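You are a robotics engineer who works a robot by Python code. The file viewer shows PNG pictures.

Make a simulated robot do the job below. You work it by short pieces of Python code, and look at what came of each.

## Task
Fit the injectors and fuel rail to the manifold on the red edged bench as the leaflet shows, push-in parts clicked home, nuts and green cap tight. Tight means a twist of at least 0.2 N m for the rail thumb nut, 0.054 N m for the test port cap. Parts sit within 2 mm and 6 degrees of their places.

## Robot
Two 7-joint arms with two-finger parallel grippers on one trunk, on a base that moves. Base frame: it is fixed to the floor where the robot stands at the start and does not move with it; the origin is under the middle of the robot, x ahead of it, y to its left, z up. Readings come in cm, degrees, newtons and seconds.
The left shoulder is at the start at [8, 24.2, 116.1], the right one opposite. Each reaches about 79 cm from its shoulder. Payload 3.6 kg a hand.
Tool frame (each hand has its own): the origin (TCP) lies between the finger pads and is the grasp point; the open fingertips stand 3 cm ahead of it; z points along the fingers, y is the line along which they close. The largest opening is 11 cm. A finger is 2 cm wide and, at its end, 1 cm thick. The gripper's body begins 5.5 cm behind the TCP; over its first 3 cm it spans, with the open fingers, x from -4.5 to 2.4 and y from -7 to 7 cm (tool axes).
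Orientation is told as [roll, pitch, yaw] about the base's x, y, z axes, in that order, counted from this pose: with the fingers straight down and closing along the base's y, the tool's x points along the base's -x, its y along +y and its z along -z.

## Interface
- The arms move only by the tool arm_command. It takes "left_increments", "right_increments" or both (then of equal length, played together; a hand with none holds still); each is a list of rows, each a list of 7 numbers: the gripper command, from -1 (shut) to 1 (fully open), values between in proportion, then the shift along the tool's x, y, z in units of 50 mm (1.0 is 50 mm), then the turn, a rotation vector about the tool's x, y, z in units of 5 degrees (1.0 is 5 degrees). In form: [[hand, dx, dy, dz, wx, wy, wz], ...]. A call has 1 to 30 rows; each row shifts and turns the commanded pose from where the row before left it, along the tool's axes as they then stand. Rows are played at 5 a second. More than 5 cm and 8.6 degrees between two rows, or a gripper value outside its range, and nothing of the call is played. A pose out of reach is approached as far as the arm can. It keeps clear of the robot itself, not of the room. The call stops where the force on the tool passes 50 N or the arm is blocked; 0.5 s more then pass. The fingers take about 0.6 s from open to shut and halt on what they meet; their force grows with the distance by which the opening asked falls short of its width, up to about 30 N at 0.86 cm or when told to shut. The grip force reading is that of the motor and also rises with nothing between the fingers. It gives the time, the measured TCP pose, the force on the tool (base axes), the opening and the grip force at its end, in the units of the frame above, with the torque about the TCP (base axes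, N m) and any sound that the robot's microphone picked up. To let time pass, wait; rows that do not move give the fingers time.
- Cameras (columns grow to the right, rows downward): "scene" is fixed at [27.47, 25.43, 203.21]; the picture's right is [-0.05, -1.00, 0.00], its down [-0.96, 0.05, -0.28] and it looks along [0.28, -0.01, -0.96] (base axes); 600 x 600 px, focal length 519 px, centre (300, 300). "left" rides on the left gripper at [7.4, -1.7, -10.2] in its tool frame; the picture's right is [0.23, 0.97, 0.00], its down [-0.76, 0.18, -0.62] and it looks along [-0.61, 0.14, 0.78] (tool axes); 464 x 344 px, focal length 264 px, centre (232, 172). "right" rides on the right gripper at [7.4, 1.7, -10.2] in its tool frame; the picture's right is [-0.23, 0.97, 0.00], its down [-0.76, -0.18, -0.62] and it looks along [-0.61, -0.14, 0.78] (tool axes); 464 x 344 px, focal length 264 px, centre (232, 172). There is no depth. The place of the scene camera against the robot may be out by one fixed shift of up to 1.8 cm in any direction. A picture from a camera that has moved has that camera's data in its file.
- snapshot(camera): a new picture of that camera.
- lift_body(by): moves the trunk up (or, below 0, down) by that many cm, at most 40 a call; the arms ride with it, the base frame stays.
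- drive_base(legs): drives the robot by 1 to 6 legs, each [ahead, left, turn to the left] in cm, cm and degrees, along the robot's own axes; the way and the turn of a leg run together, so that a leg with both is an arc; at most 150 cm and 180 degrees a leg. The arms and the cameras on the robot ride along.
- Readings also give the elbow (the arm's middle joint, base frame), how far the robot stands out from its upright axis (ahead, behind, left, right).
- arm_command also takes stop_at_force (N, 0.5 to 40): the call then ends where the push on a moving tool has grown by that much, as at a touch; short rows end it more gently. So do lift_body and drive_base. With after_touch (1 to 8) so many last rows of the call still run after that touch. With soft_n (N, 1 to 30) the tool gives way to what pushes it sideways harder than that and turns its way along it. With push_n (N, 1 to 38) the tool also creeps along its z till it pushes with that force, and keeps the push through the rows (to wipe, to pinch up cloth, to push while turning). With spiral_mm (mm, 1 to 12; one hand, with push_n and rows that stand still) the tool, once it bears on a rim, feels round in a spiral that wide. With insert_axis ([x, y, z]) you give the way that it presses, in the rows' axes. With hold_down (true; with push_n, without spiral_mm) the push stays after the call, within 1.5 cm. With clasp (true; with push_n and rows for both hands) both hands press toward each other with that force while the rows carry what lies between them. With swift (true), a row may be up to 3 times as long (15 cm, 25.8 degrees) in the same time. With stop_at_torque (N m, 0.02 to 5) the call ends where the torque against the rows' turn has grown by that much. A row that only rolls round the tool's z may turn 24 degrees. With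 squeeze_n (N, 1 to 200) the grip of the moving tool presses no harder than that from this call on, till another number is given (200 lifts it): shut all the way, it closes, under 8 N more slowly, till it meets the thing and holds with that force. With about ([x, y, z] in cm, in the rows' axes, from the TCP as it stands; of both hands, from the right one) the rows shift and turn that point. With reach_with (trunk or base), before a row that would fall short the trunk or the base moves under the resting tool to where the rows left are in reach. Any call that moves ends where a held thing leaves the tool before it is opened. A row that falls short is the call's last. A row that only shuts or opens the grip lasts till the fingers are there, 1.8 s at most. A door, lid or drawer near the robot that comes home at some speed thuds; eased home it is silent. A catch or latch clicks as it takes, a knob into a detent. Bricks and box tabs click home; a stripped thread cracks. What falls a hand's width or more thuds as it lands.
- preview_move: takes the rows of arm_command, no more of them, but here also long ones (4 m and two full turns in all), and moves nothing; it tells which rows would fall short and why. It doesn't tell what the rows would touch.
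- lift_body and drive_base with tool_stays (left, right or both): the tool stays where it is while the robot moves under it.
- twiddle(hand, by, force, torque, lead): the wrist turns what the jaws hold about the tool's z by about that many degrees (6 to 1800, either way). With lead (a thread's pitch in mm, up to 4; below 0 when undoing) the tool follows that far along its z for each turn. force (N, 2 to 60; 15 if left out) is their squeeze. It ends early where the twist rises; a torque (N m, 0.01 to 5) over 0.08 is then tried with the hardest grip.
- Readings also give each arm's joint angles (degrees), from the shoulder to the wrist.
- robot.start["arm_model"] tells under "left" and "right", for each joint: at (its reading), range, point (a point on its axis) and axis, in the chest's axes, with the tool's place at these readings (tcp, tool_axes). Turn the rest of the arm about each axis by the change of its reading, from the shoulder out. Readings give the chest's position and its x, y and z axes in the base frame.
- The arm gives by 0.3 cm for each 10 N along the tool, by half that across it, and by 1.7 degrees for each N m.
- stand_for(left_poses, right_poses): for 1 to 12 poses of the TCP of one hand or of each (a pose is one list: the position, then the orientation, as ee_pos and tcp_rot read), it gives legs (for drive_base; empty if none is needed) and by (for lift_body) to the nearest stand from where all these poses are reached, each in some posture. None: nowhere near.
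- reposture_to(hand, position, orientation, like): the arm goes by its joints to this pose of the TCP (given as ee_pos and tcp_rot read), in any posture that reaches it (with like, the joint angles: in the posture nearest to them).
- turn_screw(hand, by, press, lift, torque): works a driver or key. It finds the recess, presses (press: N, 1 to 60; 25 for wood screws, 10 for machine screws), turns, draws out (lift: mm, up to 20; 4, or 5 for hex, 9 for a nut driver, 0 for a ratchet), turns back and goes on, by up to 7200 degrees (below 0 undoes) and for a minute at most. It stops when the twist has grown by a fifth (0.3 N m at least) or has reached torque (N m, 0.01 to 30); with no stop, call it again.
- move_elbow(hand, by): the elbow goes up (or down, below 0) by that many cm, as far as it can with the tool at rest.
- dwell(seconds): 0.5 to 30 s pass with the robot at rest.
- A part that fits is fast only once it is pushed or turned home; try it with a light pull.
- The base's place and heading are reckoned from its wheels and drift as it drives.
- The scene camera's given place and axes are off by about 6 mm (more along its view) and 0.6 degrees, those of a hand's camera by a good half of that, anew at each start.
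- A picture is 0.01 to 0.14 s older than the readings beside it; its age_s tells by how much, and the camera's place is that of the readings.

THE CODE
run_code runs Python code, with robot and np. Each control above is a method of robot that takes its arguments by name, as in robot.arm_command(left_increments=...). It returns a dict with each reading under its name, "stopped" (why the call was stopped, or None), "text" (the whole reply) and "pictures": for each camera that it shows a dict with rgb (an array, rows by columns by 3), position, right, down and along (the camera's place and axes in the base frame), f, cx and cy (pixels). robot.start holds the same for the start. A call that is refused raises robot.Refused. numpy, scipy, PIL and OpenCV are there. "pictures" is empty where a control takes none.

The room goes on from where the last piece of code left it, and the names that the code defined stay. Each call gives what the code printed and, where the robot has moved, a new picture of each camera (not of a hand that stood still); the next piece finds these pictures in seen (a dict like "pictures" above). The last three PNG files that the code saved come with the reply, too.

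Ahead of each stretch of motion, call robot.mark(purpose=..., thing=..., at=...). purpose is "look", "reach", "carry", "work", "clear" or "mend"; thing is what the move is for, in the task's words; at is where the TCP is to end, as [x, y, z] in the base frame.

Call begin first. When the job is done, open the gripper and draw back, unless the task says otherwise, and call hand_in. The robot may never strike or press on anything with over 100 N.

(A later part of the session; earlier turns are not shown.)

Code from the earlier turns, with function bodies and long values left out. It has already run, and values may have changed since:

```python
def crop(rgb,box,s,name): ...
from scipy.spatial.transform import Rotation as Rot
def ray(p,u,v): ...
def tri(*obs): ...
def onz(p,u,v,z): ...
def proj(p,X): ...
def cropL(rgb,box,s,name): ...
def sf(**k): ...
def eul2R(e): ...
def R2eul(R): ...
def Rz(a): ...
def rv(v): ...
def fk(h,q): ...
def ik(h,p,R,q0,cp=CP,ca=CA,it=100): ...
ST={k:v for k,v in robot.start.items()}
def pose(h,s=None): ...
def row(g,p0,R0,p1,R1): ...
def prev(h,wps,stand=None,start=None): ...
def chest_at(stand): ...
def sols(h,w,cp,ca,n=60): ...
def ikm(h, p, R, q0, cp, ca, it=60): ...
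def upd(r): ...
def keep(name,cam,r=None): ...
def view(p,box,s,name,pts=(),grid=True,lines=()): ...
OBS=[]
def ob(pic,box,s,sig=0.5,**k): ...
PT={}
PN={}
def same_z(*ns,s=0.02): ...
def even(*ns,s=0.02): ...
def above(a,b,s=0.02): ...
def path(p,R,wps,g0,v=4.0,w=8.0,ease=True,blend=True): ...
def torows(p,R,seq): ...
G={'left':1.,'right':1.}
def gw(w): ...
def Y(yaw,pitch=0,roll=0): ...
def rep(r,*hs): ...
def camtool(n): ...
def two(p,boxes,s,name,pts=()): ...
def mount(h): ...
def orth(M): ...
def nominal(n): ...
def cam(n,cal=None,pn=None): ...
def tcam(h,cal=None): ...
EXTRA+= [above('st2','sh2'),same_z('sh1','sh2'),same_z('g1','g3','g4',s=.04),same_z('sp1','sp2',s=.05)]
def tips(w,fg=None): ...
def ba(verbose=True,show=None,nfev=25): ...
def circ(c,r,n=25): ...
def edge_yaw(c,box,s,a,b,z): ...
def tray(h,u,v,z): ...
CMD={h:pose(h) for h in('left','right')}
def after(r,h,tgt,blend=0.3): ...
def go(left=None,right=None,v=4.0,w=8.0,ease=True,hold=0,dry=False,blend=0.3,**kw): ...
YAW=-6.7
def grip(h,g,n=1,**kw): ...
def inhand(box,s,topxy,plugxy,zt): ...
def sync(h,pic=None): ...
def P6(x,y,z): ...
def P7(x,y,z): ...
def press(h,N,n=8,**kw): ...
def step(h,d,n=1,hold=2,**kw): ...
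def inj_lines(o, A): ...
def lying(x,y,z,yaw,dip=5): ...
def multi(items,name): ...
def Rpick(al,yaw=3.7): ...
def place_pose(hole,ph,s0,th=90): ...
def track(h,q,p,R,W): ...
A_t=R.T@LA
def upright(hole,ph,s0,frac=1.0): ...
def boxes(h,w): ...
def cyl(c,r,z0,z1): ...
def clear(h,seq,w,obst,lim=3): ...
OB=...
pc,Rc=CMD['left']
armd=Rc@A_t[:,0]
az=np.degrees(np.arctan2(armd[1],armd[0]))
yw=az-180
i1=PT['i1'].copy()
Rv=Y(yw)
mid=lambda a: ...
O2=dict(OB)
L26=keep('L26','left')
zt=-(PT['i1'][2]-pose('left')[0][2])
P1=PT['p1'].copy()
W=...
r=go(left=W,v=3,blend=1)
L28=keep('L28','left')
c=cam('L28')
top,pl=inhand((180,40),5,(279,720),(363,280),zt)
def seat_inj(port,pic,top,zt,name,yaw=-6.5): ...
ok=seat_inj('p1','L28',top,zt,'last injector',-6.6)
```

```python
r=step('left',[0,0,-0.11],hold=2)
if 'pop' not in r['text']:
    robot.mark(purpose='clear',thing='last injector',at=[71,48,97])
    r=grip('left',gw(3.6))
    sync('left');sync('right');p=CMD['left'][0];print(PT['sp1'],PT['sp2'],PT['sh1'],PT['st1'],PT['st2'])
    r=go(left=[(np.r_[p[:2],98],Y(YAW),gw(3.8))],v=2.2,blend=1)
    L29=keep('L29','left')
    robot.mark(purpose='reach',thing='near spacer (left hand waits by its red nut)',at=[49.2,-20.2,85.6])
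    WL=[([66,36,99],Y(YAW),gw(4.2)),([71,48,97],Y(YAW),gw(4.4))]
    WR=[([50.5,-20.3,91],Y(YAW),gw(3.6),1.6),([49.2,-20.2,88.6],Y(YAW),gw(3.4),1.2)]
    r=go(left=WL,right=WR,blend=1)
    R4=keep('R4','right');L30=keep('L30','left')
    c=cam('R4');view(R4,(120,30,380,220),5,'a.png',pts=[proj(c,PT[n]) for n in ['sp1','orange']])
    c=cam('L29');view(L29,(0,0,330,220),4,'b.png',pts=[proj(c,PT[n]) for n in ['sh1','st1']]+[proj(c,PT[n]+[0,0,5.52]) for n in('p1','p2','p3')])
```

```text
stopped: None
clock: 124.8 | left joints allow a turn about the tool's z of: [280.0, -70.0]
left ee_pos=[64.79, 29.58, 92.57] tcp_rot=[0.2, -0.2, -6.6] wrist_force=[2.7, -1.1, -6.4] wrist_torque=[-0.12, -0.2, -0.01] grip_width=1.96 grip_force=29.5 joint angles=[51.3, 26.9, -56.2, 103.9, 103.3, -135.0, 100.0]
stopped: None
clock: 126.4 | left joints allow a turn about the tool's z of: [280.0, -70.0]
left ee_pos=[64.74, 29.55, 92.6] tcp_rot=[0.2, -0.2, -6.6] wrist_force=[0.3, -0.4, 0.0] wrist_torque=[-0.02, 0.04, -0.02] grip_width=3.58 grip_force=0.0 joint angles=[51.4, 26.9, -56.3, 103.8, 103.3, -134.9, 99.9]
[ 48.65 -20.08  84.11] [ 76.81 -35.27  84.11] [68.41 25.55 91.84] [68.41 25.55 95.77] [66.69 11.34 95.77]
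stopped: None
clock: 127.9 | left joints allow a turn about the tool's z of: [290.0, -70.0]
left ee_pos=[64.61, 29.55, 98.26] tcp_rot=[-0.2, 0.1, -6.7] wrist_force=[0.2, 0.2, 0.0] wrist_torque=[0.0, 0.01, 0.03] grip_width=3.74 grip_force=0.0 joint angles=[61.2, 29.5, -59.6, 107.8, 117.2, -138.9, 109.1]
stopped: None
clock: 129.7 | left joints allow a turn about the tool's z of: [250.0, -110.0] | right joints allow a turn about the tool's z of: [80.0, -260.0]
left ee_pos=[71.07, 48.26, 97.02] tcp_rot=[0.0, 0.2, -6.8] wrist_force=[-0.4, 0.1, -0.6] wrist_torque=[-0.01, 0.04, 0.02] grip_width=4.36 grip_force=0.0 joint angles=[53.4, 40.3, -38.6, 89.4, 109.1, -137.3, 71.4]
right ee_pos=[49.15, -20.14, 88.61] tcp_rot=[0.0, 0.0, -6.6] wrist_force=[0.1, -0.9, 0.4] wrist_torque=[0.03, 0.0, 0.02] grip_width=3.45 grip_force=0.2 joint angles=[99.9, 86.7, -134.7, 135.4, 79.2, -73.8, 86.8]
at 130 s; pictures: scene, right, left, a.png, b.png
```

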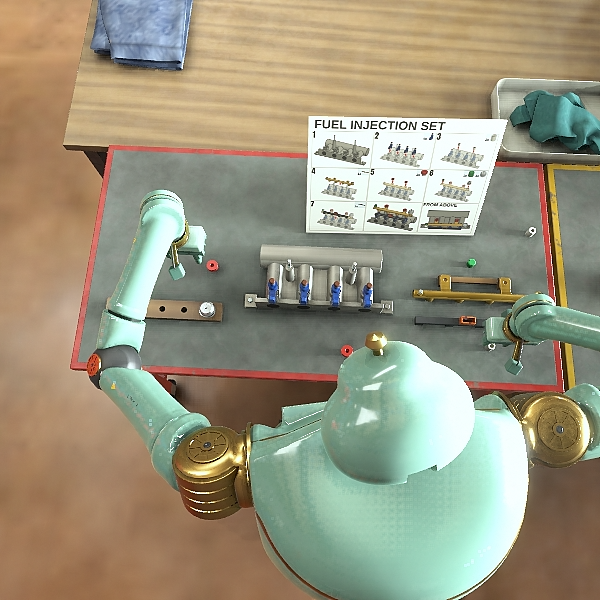

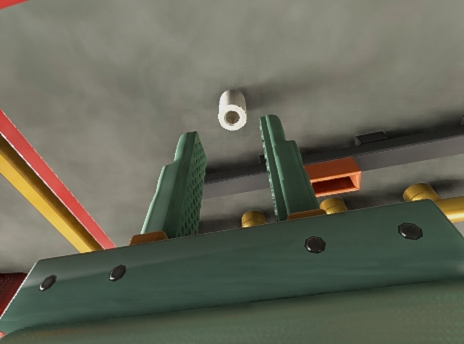

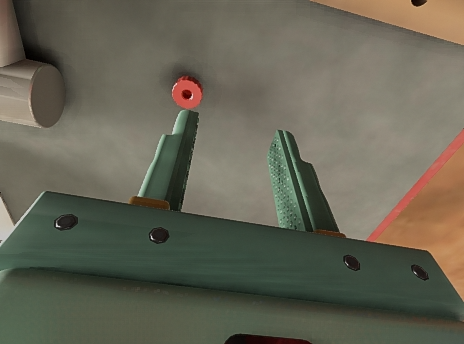

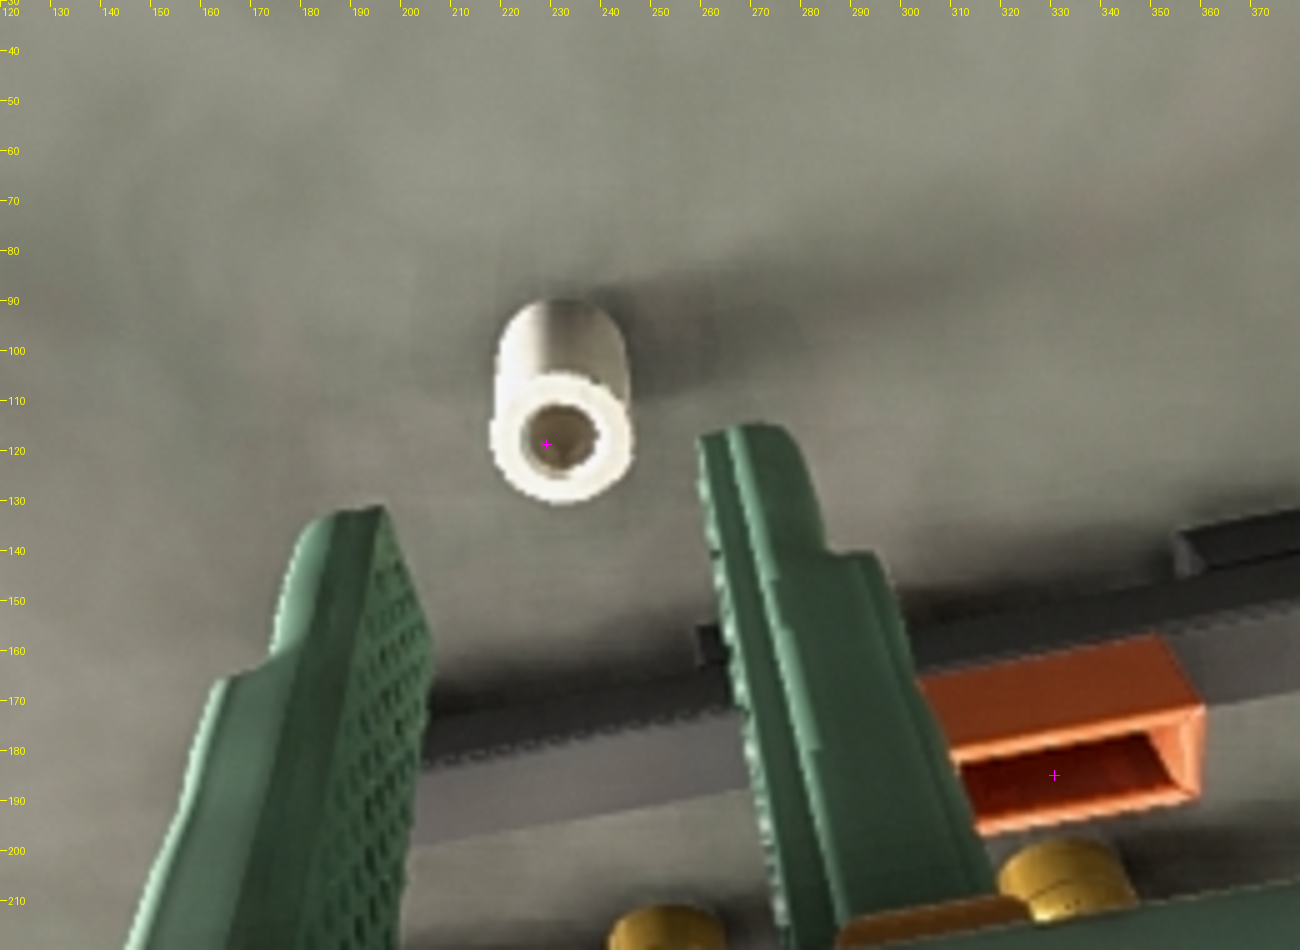

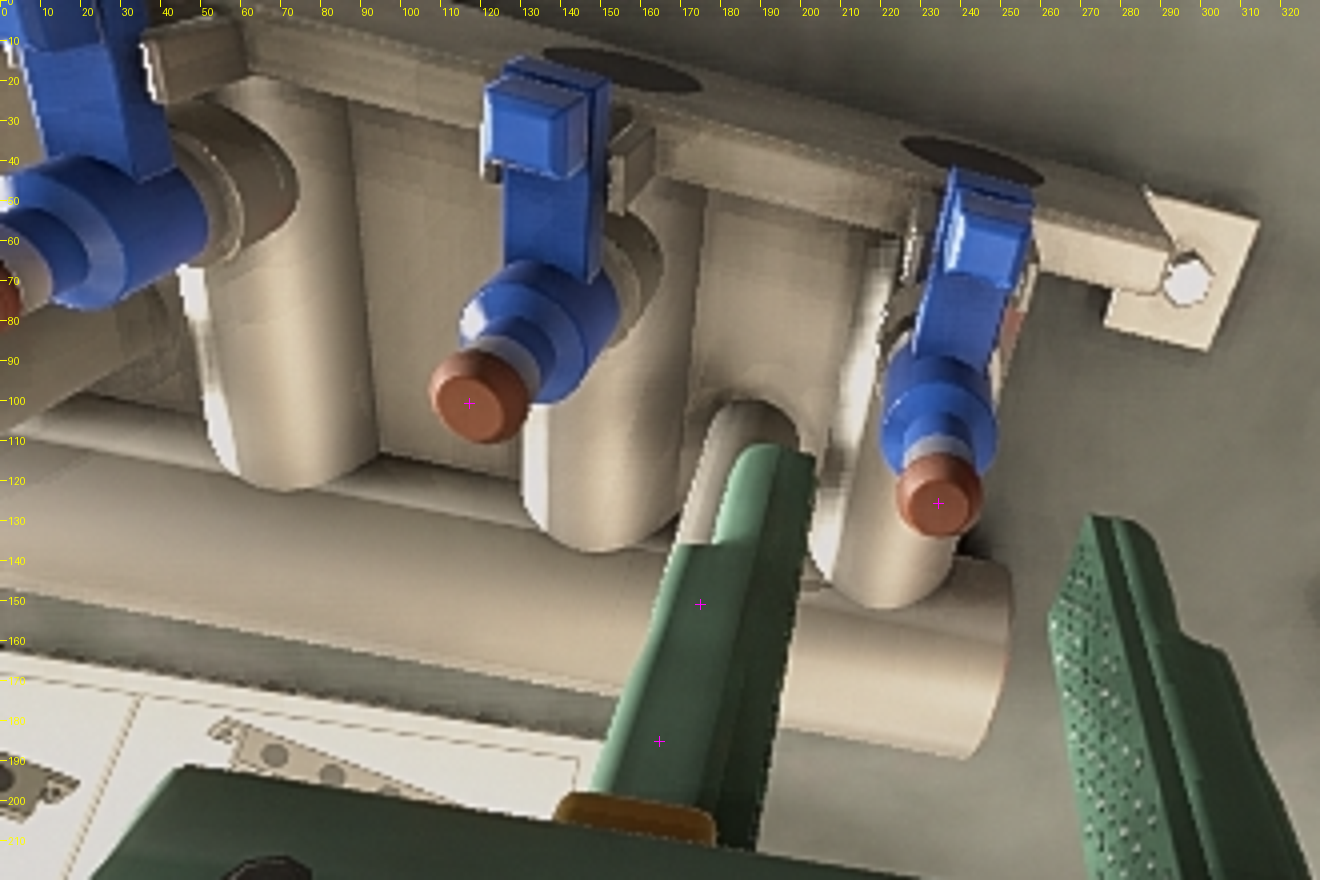

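```python
ob('R4',(120,30),5,sp1=(562,437))
ob('L29',(0,0),4,t1=(939,503),t2=(472,404),boltL=(1189,281),h2=(623,69),u2=(523,135))
ob('L30',(0,0),1,nutB2=(187.2,94.6))
EXTRA.append(lambda D:((D['st1']-D['st2'])-(D['p1']-D['p3']))[:2]/0.02)
EXTRA.append(above('t2','p2',.05))
OBS[:]=[o for o in OBS if o[:2] not in[('L30','nutB2')]]
ba(show=['sp1','sp2','st1','st2','sh1','t2','u2','orange','earL','earR','tport','sock','cap','nutA','p1','p4'])
c=cam('R4');s=PT['sp1']
multi([('R4',(205,80,260,140),10,[s],[circ(s,.87),circ([s[0],s[1],82.1],.87),circ(s,.4)]),('R3',(195,0,240,40),10,[s],[circ(s,.87),circ([s[0],s[1],82.1],.87)])],'a.png')
s=PT['st2'];s1=PT['st1']
multi([('R2',(315,80,365,130),10,[s],[circ(s,.3),circ([s[0],s[1],PT['sh1'][2]],.85)]),('L10',(370,165,440,250),8,[s1],[circ(s1,.3),circ(PT['sh1'],.85)])],'b.png')
```

```text
left [-0.22 -0.25 -0.27  0.03  0.21 -0.06] [0.03 0.08 0.09 0.09 0.06 0.05]
right [ 0.03 -0.43 -0.1   0.11  0.02  0.38] [0.03 0.08 0.1  0.09 0.09 0.07]
fing [-0.018, 0.1, 0.016] [0.01 0.13 0.  ] chi2 176.3 323
cap [ 69.73 -19.11  83.34] [0.15 0.17 0.28]
earL [ 65.6  -11.82  83.71] [0.08 0.06 0.16]
earR [ 63.91 -26.15  83.69] [0.09 0.09 0.17]
nutA [49.88 13.57 84.14] [0.09 0.08 0.13]
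orange [ 54.83 -15.11  85.56] [0.06 0.05 0.16]
p1 [64.79 29.66 88.09] [0.04 0.03 0.13]
p4 [62.26  8.24 88.09] [0.04 0.03 0.13]
sh1 [68.37 25.59 91.88] [0.06 0.04 0.14]
sock [ 59.3  -32.5   86.03] [0.24 0.29 0.45]
sp1 [ 48.67 -19.98  84.02] [0.07 0.05 0.2 ]
sp2 [ 76.82 -35.27  84.03] [0.15 0.19 0.21]
st1 [68.37 25.59 95.8 ] [0.06 0.04 0.15]
st2 [66.68 11.31 95.8 ] [0.06 0.04 0.15]
t2 [63.94 22.52 93.67] [0.05 0.04 0.15]
tport [62.22 -4.74 86.4 ] [0.07 0.05 0.15]
u2 [60.67 22.94 91.28] [0.15 0.22 0.59]
at 130 s; pictures: a.png, b.png
```

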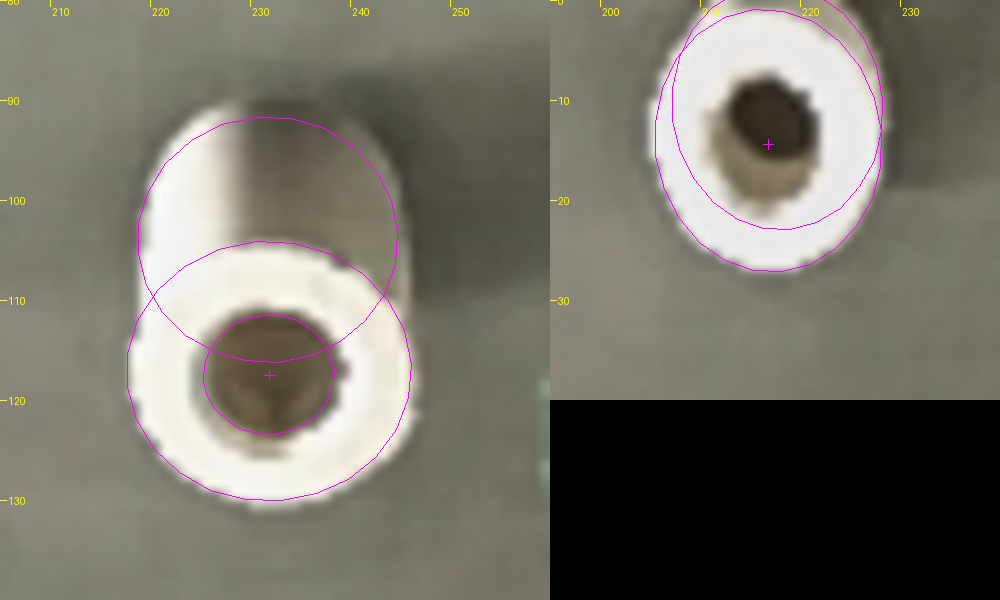

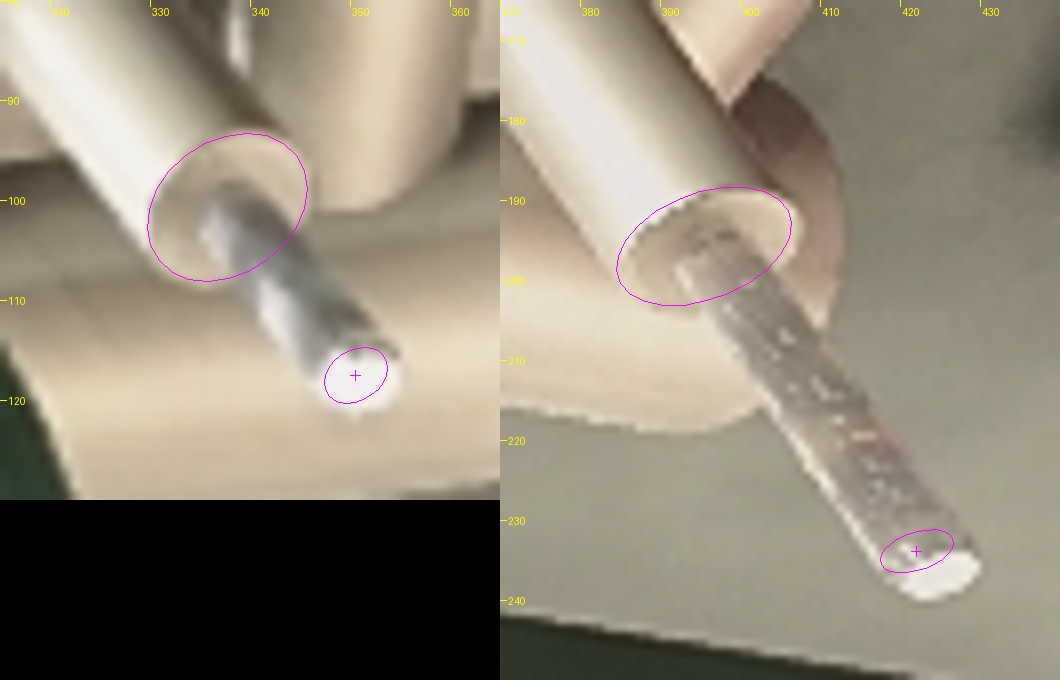

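```python
OBS.append(('L10','st1',424.6,236.8,0.5));OBS.append(('L10','sh1',396.4,196.0,0.6));OBS.append(('R2','sh2',337.8,100.6,0.6))
ba(show=['st1','st2','sh1','sp1'])
sync('right','R4');s=PT['sp1'].copy()
r=go(right=[(np.r_[s[:2],87.3],Y(YAW),gw(3.3)),(np.r_[s[:2],85.6],Y(YAW),gw(3.1))],v=1.0,blend=0.5)
r=grip('right',-1);zg=pose('right')[0][2]
R5=keep('R5','right')
S2=PT['st2'].copy()
robot.mark(purpose='carry',thing='spacer to the right stud',at=[*S2[:2].round(2).tolist(),95.6])
W=[(np.r_[s[:2],88.5],Y(YAW),-1,1.5),([54,-17,95],Y(YAW),-1,2.5),([62,-3,100.5],Y(YAW),-1),([S2[0]-0.5,S2[1]-3.8,100.8],Y(YAW),-1,2)]
r=go(right=W,v=3,blend=1)
R6=keep('R6','right');c=cam('R6')
view(R6,(150,20,464,200),4.2,'a.png',pts=[proj(c,PT[n]) for n in ['st2','sh2','st1','sh1']]+[proj(c,PT[n]+[0,0,5.55]) for n in('p2','p3','p4')])
two(R6,[(200,95,270,175)],9,'b.png');two(R5,[(200,95,270,175)],9,'c.png')
```

```text
left [-0.21 -0.25 -0.27  0.03  0.2  -0.07] [0.03 0.08 0.09 0.09 0.06 0.05]
right [ 0.04 -0.43 -0.12  0.1  -0.01  0.38] [0.03 0.08 0.1  0.09 0.08 0.07]
fing [-0.017, 0.101, 0.017] [0.01 0.13 0.  ] chi2 189.7 329
sh1 [68.33 25.61 91.92] [0.04 0.03 0.13]
sp1 [ 48.65 -19.98  84.05] [0.07 0.05 0.2 ]
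st1 [68.33 25.61 95.98] [0.04 0.03 0.13]
st2 [66.64 11.33 95.97] [0.05 0.03 0.13]
stopped: None
clock: 131.4 | right joints allow a turn about the tool's z of: [80.0, -260.0]
right ee_pos=[48.58, -20.02, 85.57] tcp_rot=[0.0, -0.1, -6.5] wrist_force=[-0.4, -0.5, 0.5] wrist_torque=[-0.03, 0.01, 0.01] grip_width=3.13 grip_force=0.1 joint angles=[92.3, 83.2, -133.7, 132.8, 71.6, -67.6, 89.2]
stopped: None
clock: 132.1 | right joints allow a turn about the tool's z of: [80.0, -260.0]
right ee_pos=[48.54, -20.02, 85.59] tcp_rot=[0.0, 0.0, -6.5] wrist_force=[-0.7, -0.2, -0.4] wrist_torque=[0.0, -0.02, -0.02] grip_width=1.6 grip_force=29.7 joint angles=[92.3, 83.3, -133.6, 132.9, 71.6, -67.7, 89.2]
stopped: None
clock: 136.3 | right joints allow a turn about the tool's z of: [90.0, -320.0]
right ee_pos=[66.25, 7.51, 100.68] tcp_rot=[0.0, -0.1, -6.6] wrist_force=[0.4, 0.9, -0.3] wrist_torque=[-0.01, 0.04, -0.02] grip_width=1.6 grip_force=29.8 joint angles=[101.4, 27.0, -104.6, 104.8, 118.9, -92.0, 114.2]
at 136 s; pictures: scene, right, a.png, b.png, c.png
```

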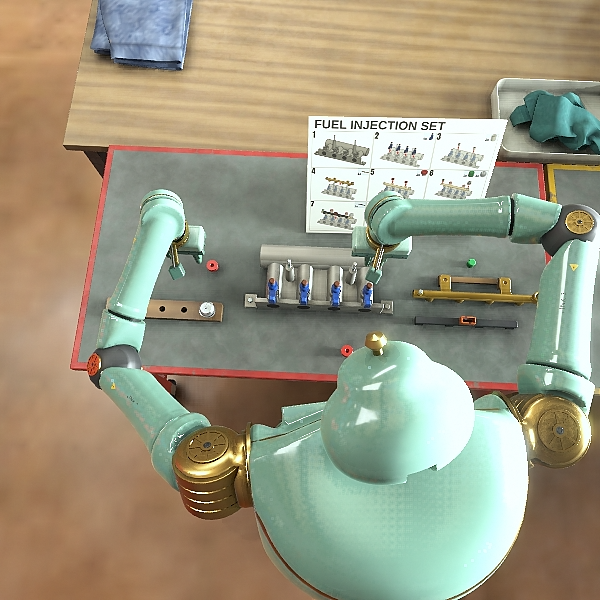

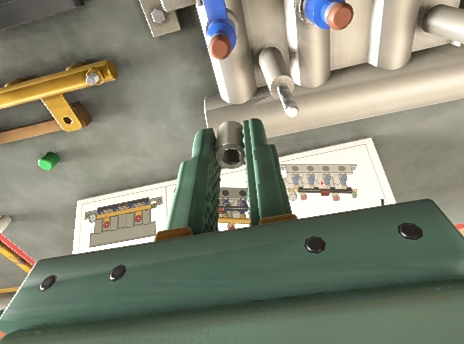

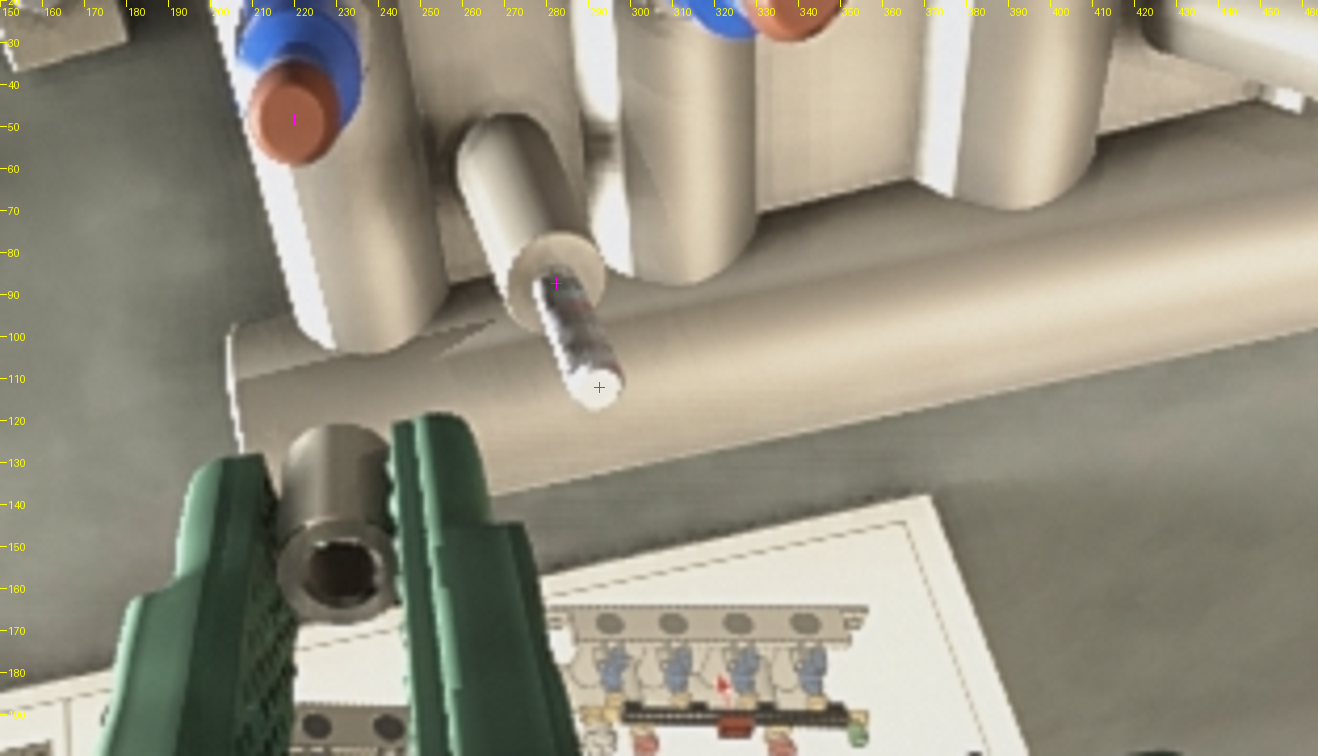

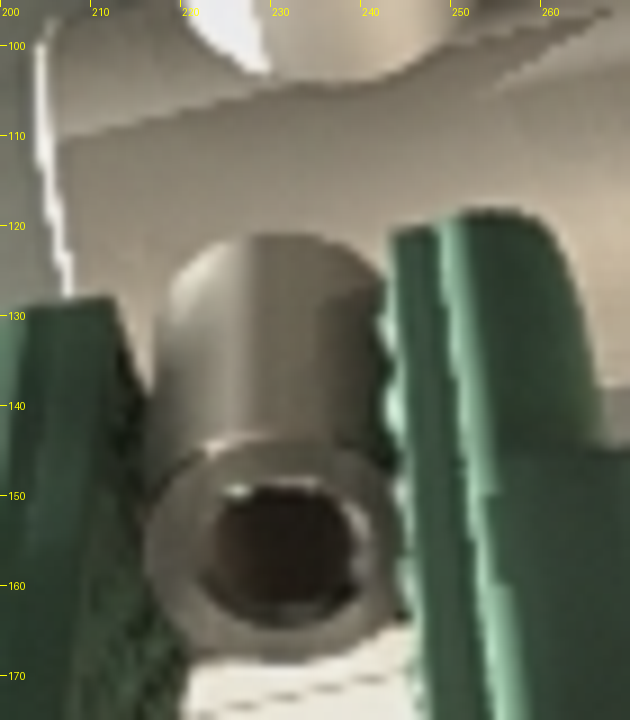

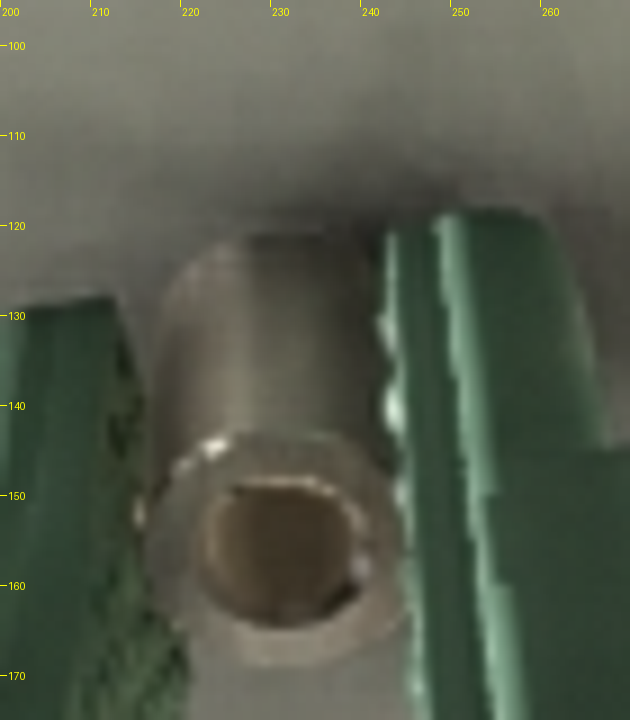

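```python
ob('R6',(150,20),4.2,st2=(595,389),sh2=(556,282),t4=(293,119))
ob('R6',(0,0),1,sig=1.0,tport=(90.5,79),earL=(66,120.3))
OBS[:]=[o for o in OBS if o[:2] not in[('R6','tport'),('R6','earL')]]
EXTRA.append(above('t4','p4',.05));EXTRA.append(same_z('t2','t4',s=.03))
ba(show=['st2','sh2','t4']);print(PN['R6'])
ztop=zg-PT['sp1'][2]
h_=tray('right',231.4,156.4,ztop);print('in hand',h_)
tc=tcam('right')
view(R6,(200,95,270,175),9,'a.png',lines=[proj(tc,circ(h_,.87)),proj(tc,circ(h_+[0,0,2.1],.87))])
def onto(h,pic,pt,off,R1,z_hover,z_end,vh=1.5,vd=0.35,f=4):
    sync(h,pic);T=np.array(pt)-R1@np.array([off[0],off[1],0]);print('target',T)
    r=go(**{h:[([T[0],T[1],z_hover],R1,G[h])]},v=vh,blend=0.6)
    return T
T=onto('right','R6',PT['st2'],h_,Y(YAW),96+ztop+2.1+0.55,0)
R7=keep('R7','right');c=cam('R7');print(nominal('R7')[2])
view(R7,(190,60,290,175),8,'b.png',pts=[proj(c,PT['st2']),proj(c,PT['sh2'])],lines=[proj(c,circ(PT['sh2'],.9)),proj(tc,circ(h_+[0,0,2.1],.87))])
```

```text
left [-0.21 -0.25 -0.27  0.03  0.19 -0.07] [0.03 0.08 0.09 0.09 0.06 0.05]
right [ 0.04 -0.43 -0.13  0.1  -0.02  0.37] [0.03 0.08 0.1  0.09 0.08 0.07]
fing [-0.017, 0.104, 0.017] [0.01 0.13 0.  ] chi2 192.8 338
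sh2 [66.64 11.32 91.92] [0.04 0.03 0.13]
st2 [66.63 11.3  95.98] [0.04 0.03 0.13]
t4 [62.25  8.23 93.66] [0.04 0.03 0.14]
[ 0.01  0.01  0.01 -0.01 -0.01  0.  ]
in hand [-0.15 -0.03  1.53]
target [66.49 11.35 95.98]
stopped: None
clock: 137.4 | right joints allow a turn about the tool's z of: [90.0, -320.0]
right ee_pos=[66.58, 11.49, 100.2] tcp_rot=[0.0, -0.1, -7.0] wrist_force=[-0.4, 0.1, -0.2] wrist_torque=[0.03, 0.01, -0.02] grip_width=1.6 grip_force=30.0 joint angles=[100.6, 19.8, -104.4, 98.8, 119.5, -91.5, 115.8]
[ 66.58  11.48 100.25]
at 137 s; pictures: scene, right, a.png, b.png
```

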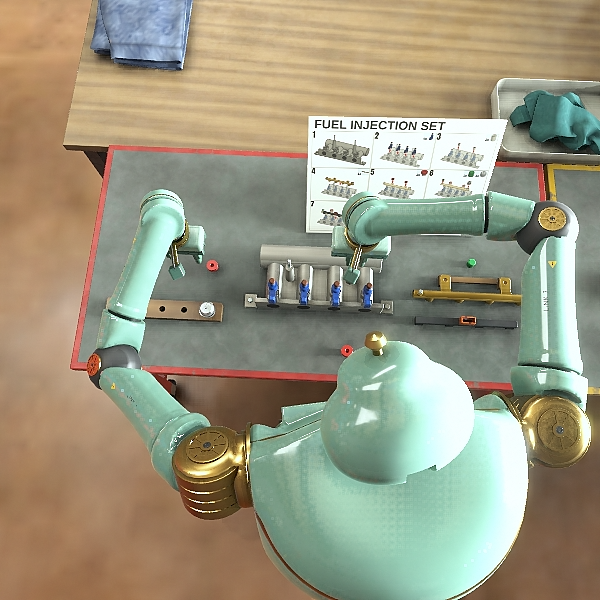

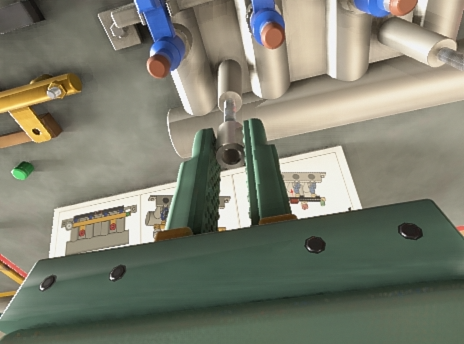

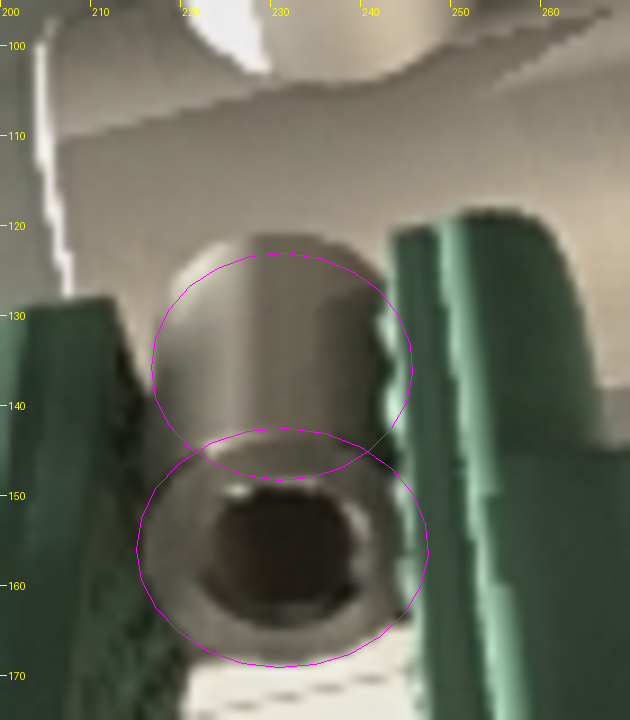

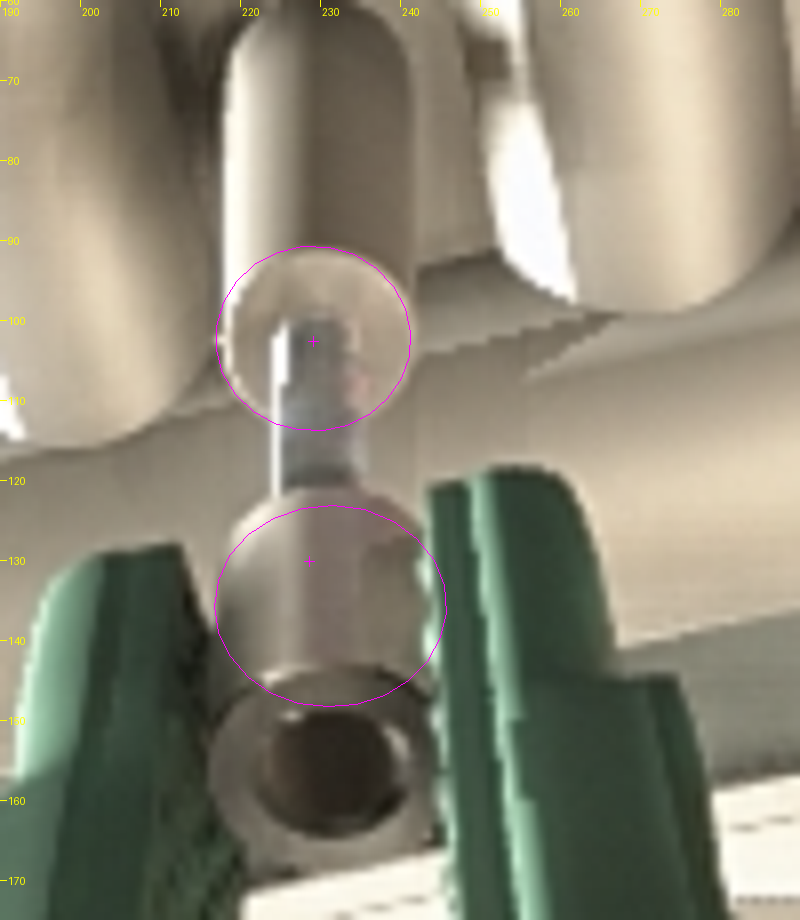

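```python
sync('right');CMD['right']=(np.array([66.58,11.45,100.22]),CMD['right'][1])
T=np.array([66.66,11.33]);zb=3.6
r=go(right=[([T[0],T[1],96+zb+0.3],Y(YAW),-1,0.2),([T[0],T[1],96+zb-0.8],Y(YAW),-1,0.25),([T[0],T[1],91.92+zb-0.25],Y(YAW),-1,0.45)],ease=False,stop_at_force=5,blend=1)
R8=keep('R8','right');c=cam('R8')
view(R8,(190,60,290,175),8,'b.png',pts=[proj(c,PT['st2']),proj(c,PT['sh2'])],lines=[proj(c,circ(PT['sh2'],.9))])
```

```text
stopped: stopped in row 6 (right hand): the force on the tool changed by as much as was asked; the commanded pose now lies on the row's line, as far along as the tool got
clock: 139.1 | right joints allow a turn about the tool's z of: [90.0, -320.0] | stopped in row 6 (right hand): the force on the tool changed by as much as was asked; the commanded pose now lies on the row's line, as far along as the tool got
right ee_pos=[66.67, 11.18, 99.44] tcp_rot=[0.0, -0.1, -6.7] wrist_force=[-0.1, 1.3, 0.5] wrist_torque=[0.05, -0.02, -0.03] grip_width=1.6 grip_force=30.4 joint angles=[99.6, 20.2, -104.6, 98.8, 118.3, -90.9, 114.8]
at 139 s; pictures: scene, right, b.png
```

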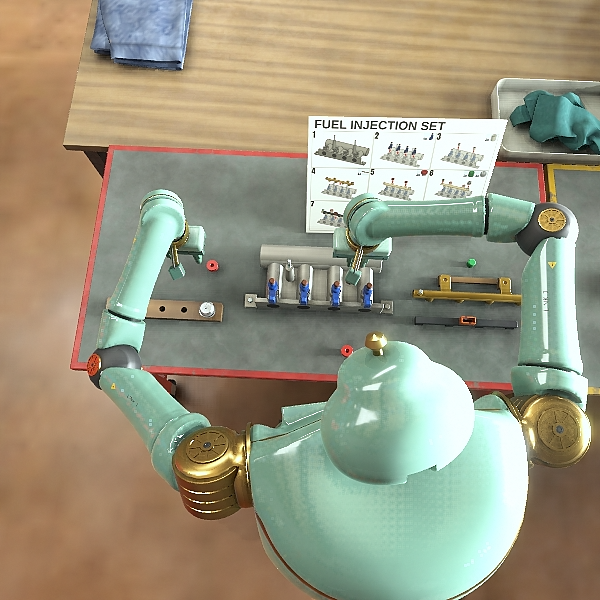

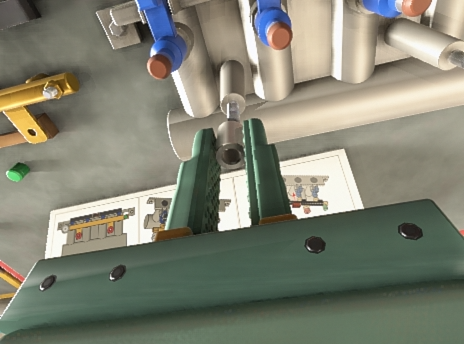

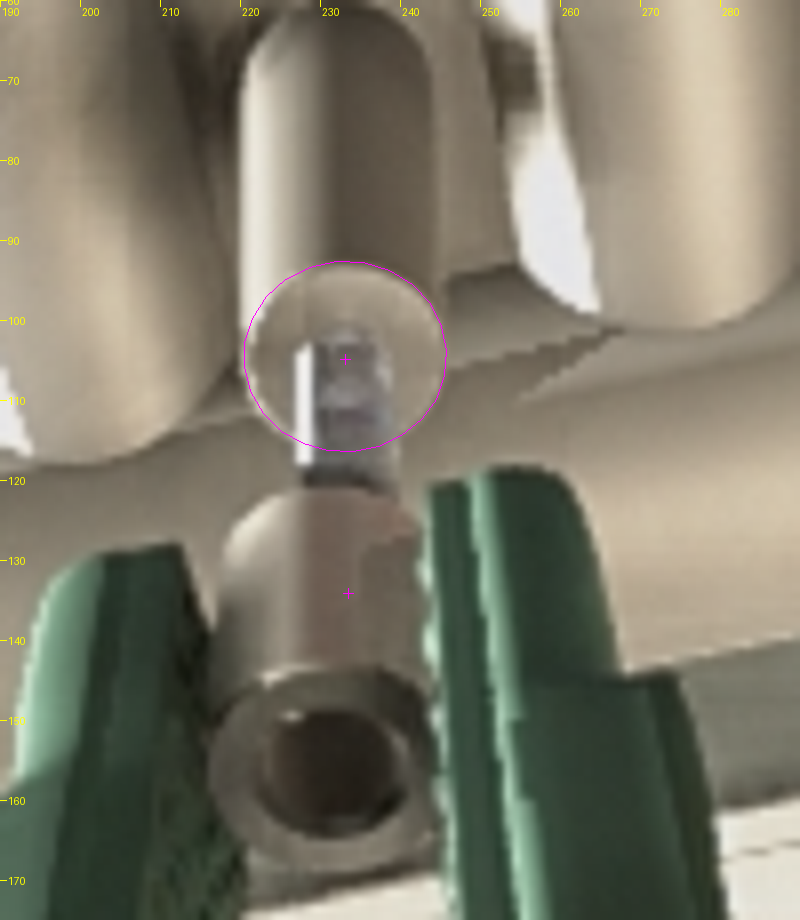

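```python
sync('right');p=CMD['right'][0];T=p[:2]+[0.0,0.12]
r=go(right=[([T[0],T[1],p[2]-0.03],Y(YAW),-1,0.1),([T[0],T[1],p[2]-0.8],Y(YAW),-1,0.25),([T[0],T[1],91.92+zb-0.3],Y(YAW),-1,0.45)],ease=False,stop_at_force=6,blend=1)
R9=keep('R9','right');c=cam('R9')
view(R9,(190,60,290,175),8,'b.png',pts=[proj(c,PT['st2']),proj(c,PT['sh2'])],lines=[proj(c,circ(PT['sh2'],.9))])
```

```text
stopped: stopped in row 12 (right hand): the force on the tool changed by as much as was asked; the commanded pose now lies on the row's line, as far along as the tool got
clock: 142.3 | right joints allow a turn about the tool's z of: [80.0, -300.0] | stopped in row 12 (right hand): the force on the tool changed by as much as was asked; the commanded pose now lies on the row's line, as far along as the tool got
right ee_pos=[66.67, 11.23, 95.43] tcp_rot=[-0.1, -0.1, -6.7] wrist_force=[-0.7, -0.4, 1.6] wrist_torque=[-0.02, 0.0, 0.01] grip_width=1.6 grip_force=30.6 joint angles=[94.8, 19.1, -106.0, 96.5, 112.6, -87.8, 113.5]
at 142 s; pictures: scene, right, b.png
```

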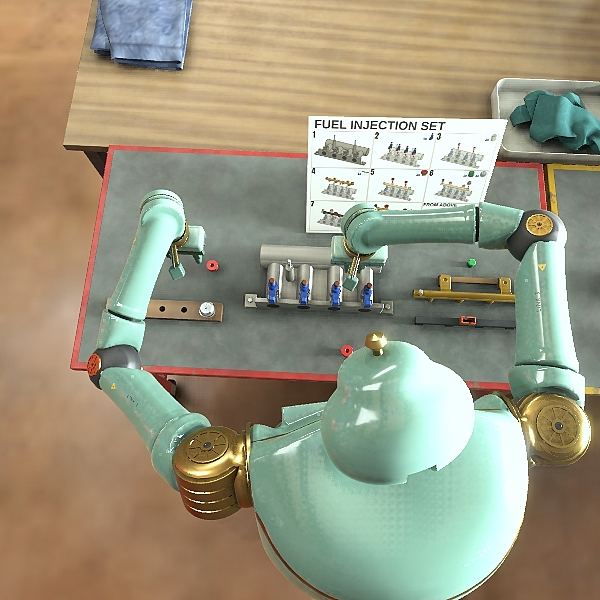

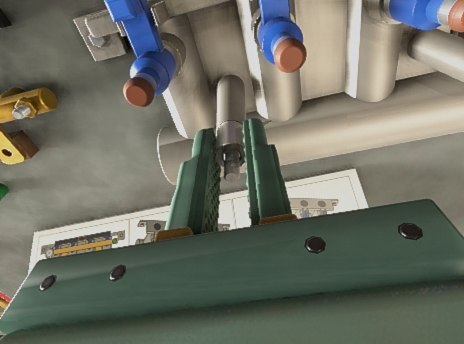

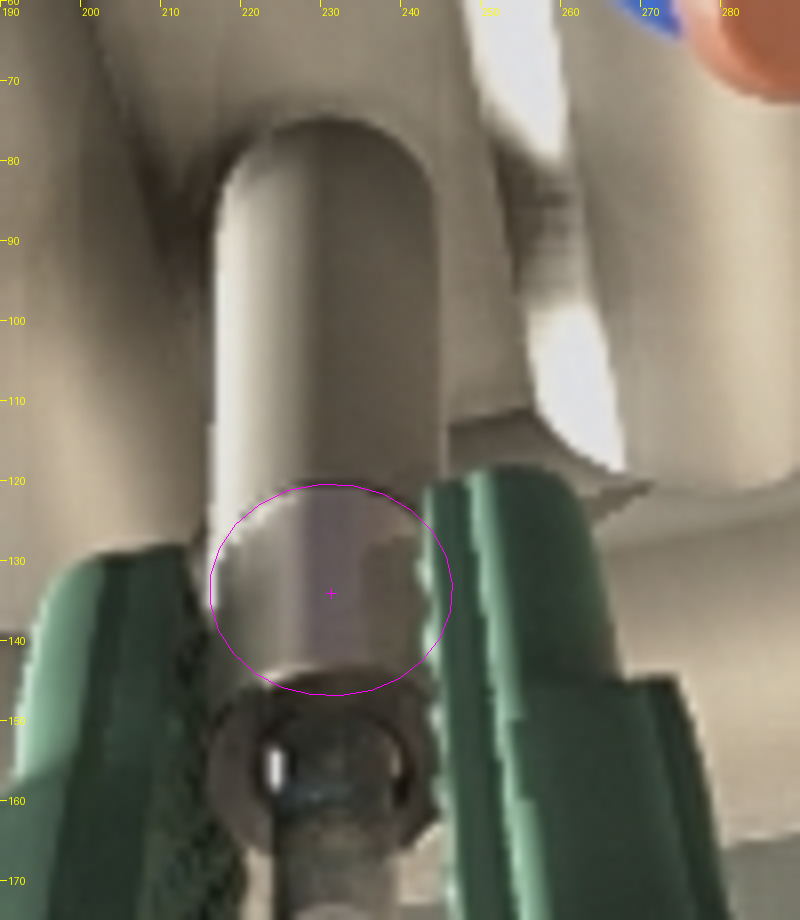

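```python
print(onz(cam('R3'),60,222,85),onz(cam('R3'),45,197,82))
robot.mark(purpose='clear',thing='spacer on the right stud',at=[66.7,11.2,100.5])
r=grip('right',gw(3.2))
sync('right');p=CMD['right'][0];s=PT['sp2'].copy()
r=go(right=[(np.r_[p[:2],100.4],Y(YAW),gw(3.3))],v=2.2,blend=1)
R10=keep('R10','right')
robot.mark(purpose='reach',thing='far spacer',at=[*s[:2].round(2).tolist(),85.6])
W=[([68,3,100.8],Y(YAW),gw(3.4)),([73,-24,97],Y(YAW),gw(3.4)),([s[0]-0.5,s[1]+1,91],Y(YAW),gw(3.4),3),(np.r_[s[:2],88.6],Y(YAW),gw(3.4),1.5)]
r=go(right=W,blend=1)
R11=keep('R11','right')
c=cam('R11');view(R11,(180,60,290,170),7,'a.png',lines=[proj(c,circ([s[0],s[1],z],.85)) for z in(82.07,84.4)])
c=cam('R10');view(R10,(0,0,330,200),4,'b.png',pts=[proj(c,PT[n]) for n in['st2','tport','earL','cap','t4']],lines=[proj(c,circ([*PT['st2'][:2],z],.85)) for z in(91.92,94.3)])
```

```text
[ 62.65 -47.08  85.  ] [ 60.25 -49.27  82.  ]
stopped: None
clock: 142.9 | right joints allow a turn about the tool's z of: [80.0, -300.0]
right ee_pos=[66.7, 11.3, 95.47] tcp_rot=[-0.1, 0.0, -6.7] wrist_force=[-0.7, 0.0, 0.1] wrist_torque=[0.02, -0.01, -0.01] grip_width=3.21 grip_force=0.1 joint angles=[94.8, 19.3, -106.1, 96.6, 112.6, -87.8, 113.5]
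stopped: None
clock: 144.2 | right joints allow a turn about the tool's z of: [90.0, -320.0]
right ee_pos=[66.68, 11.24, 100.46] tcp_rot=[0.1, 0.1, -6.6] wrist_force=[0.1, 0.1, 1.4] wrist_torque=[-0.01, 0.0, -0.01] grip_width=3.31 grip_force=0.0 joint angles=[100.9, 20.1, -104.4, 98.7, 120.1, -91.5, 114.7]
stopped: None
clock: 148.0 | right joints allow a turn about the tool's z of: [150.0, -200.0]
right ee_pos=[76.79, -35.05, 88.42] tcp_rot=[0.1, 0.2, -6.6] wrist_force=[0.0, -0.2, -0.6] wrist_torque=[-0.02, -0.03, 0.0] grip_width=3.31 grip_force=0.0 joint angles=[78.7, 53.7, -95.4, 50.3, 118.0, -81.6, 29.3]
at 148 s; pictures: scene, right, a.png, b.png
```

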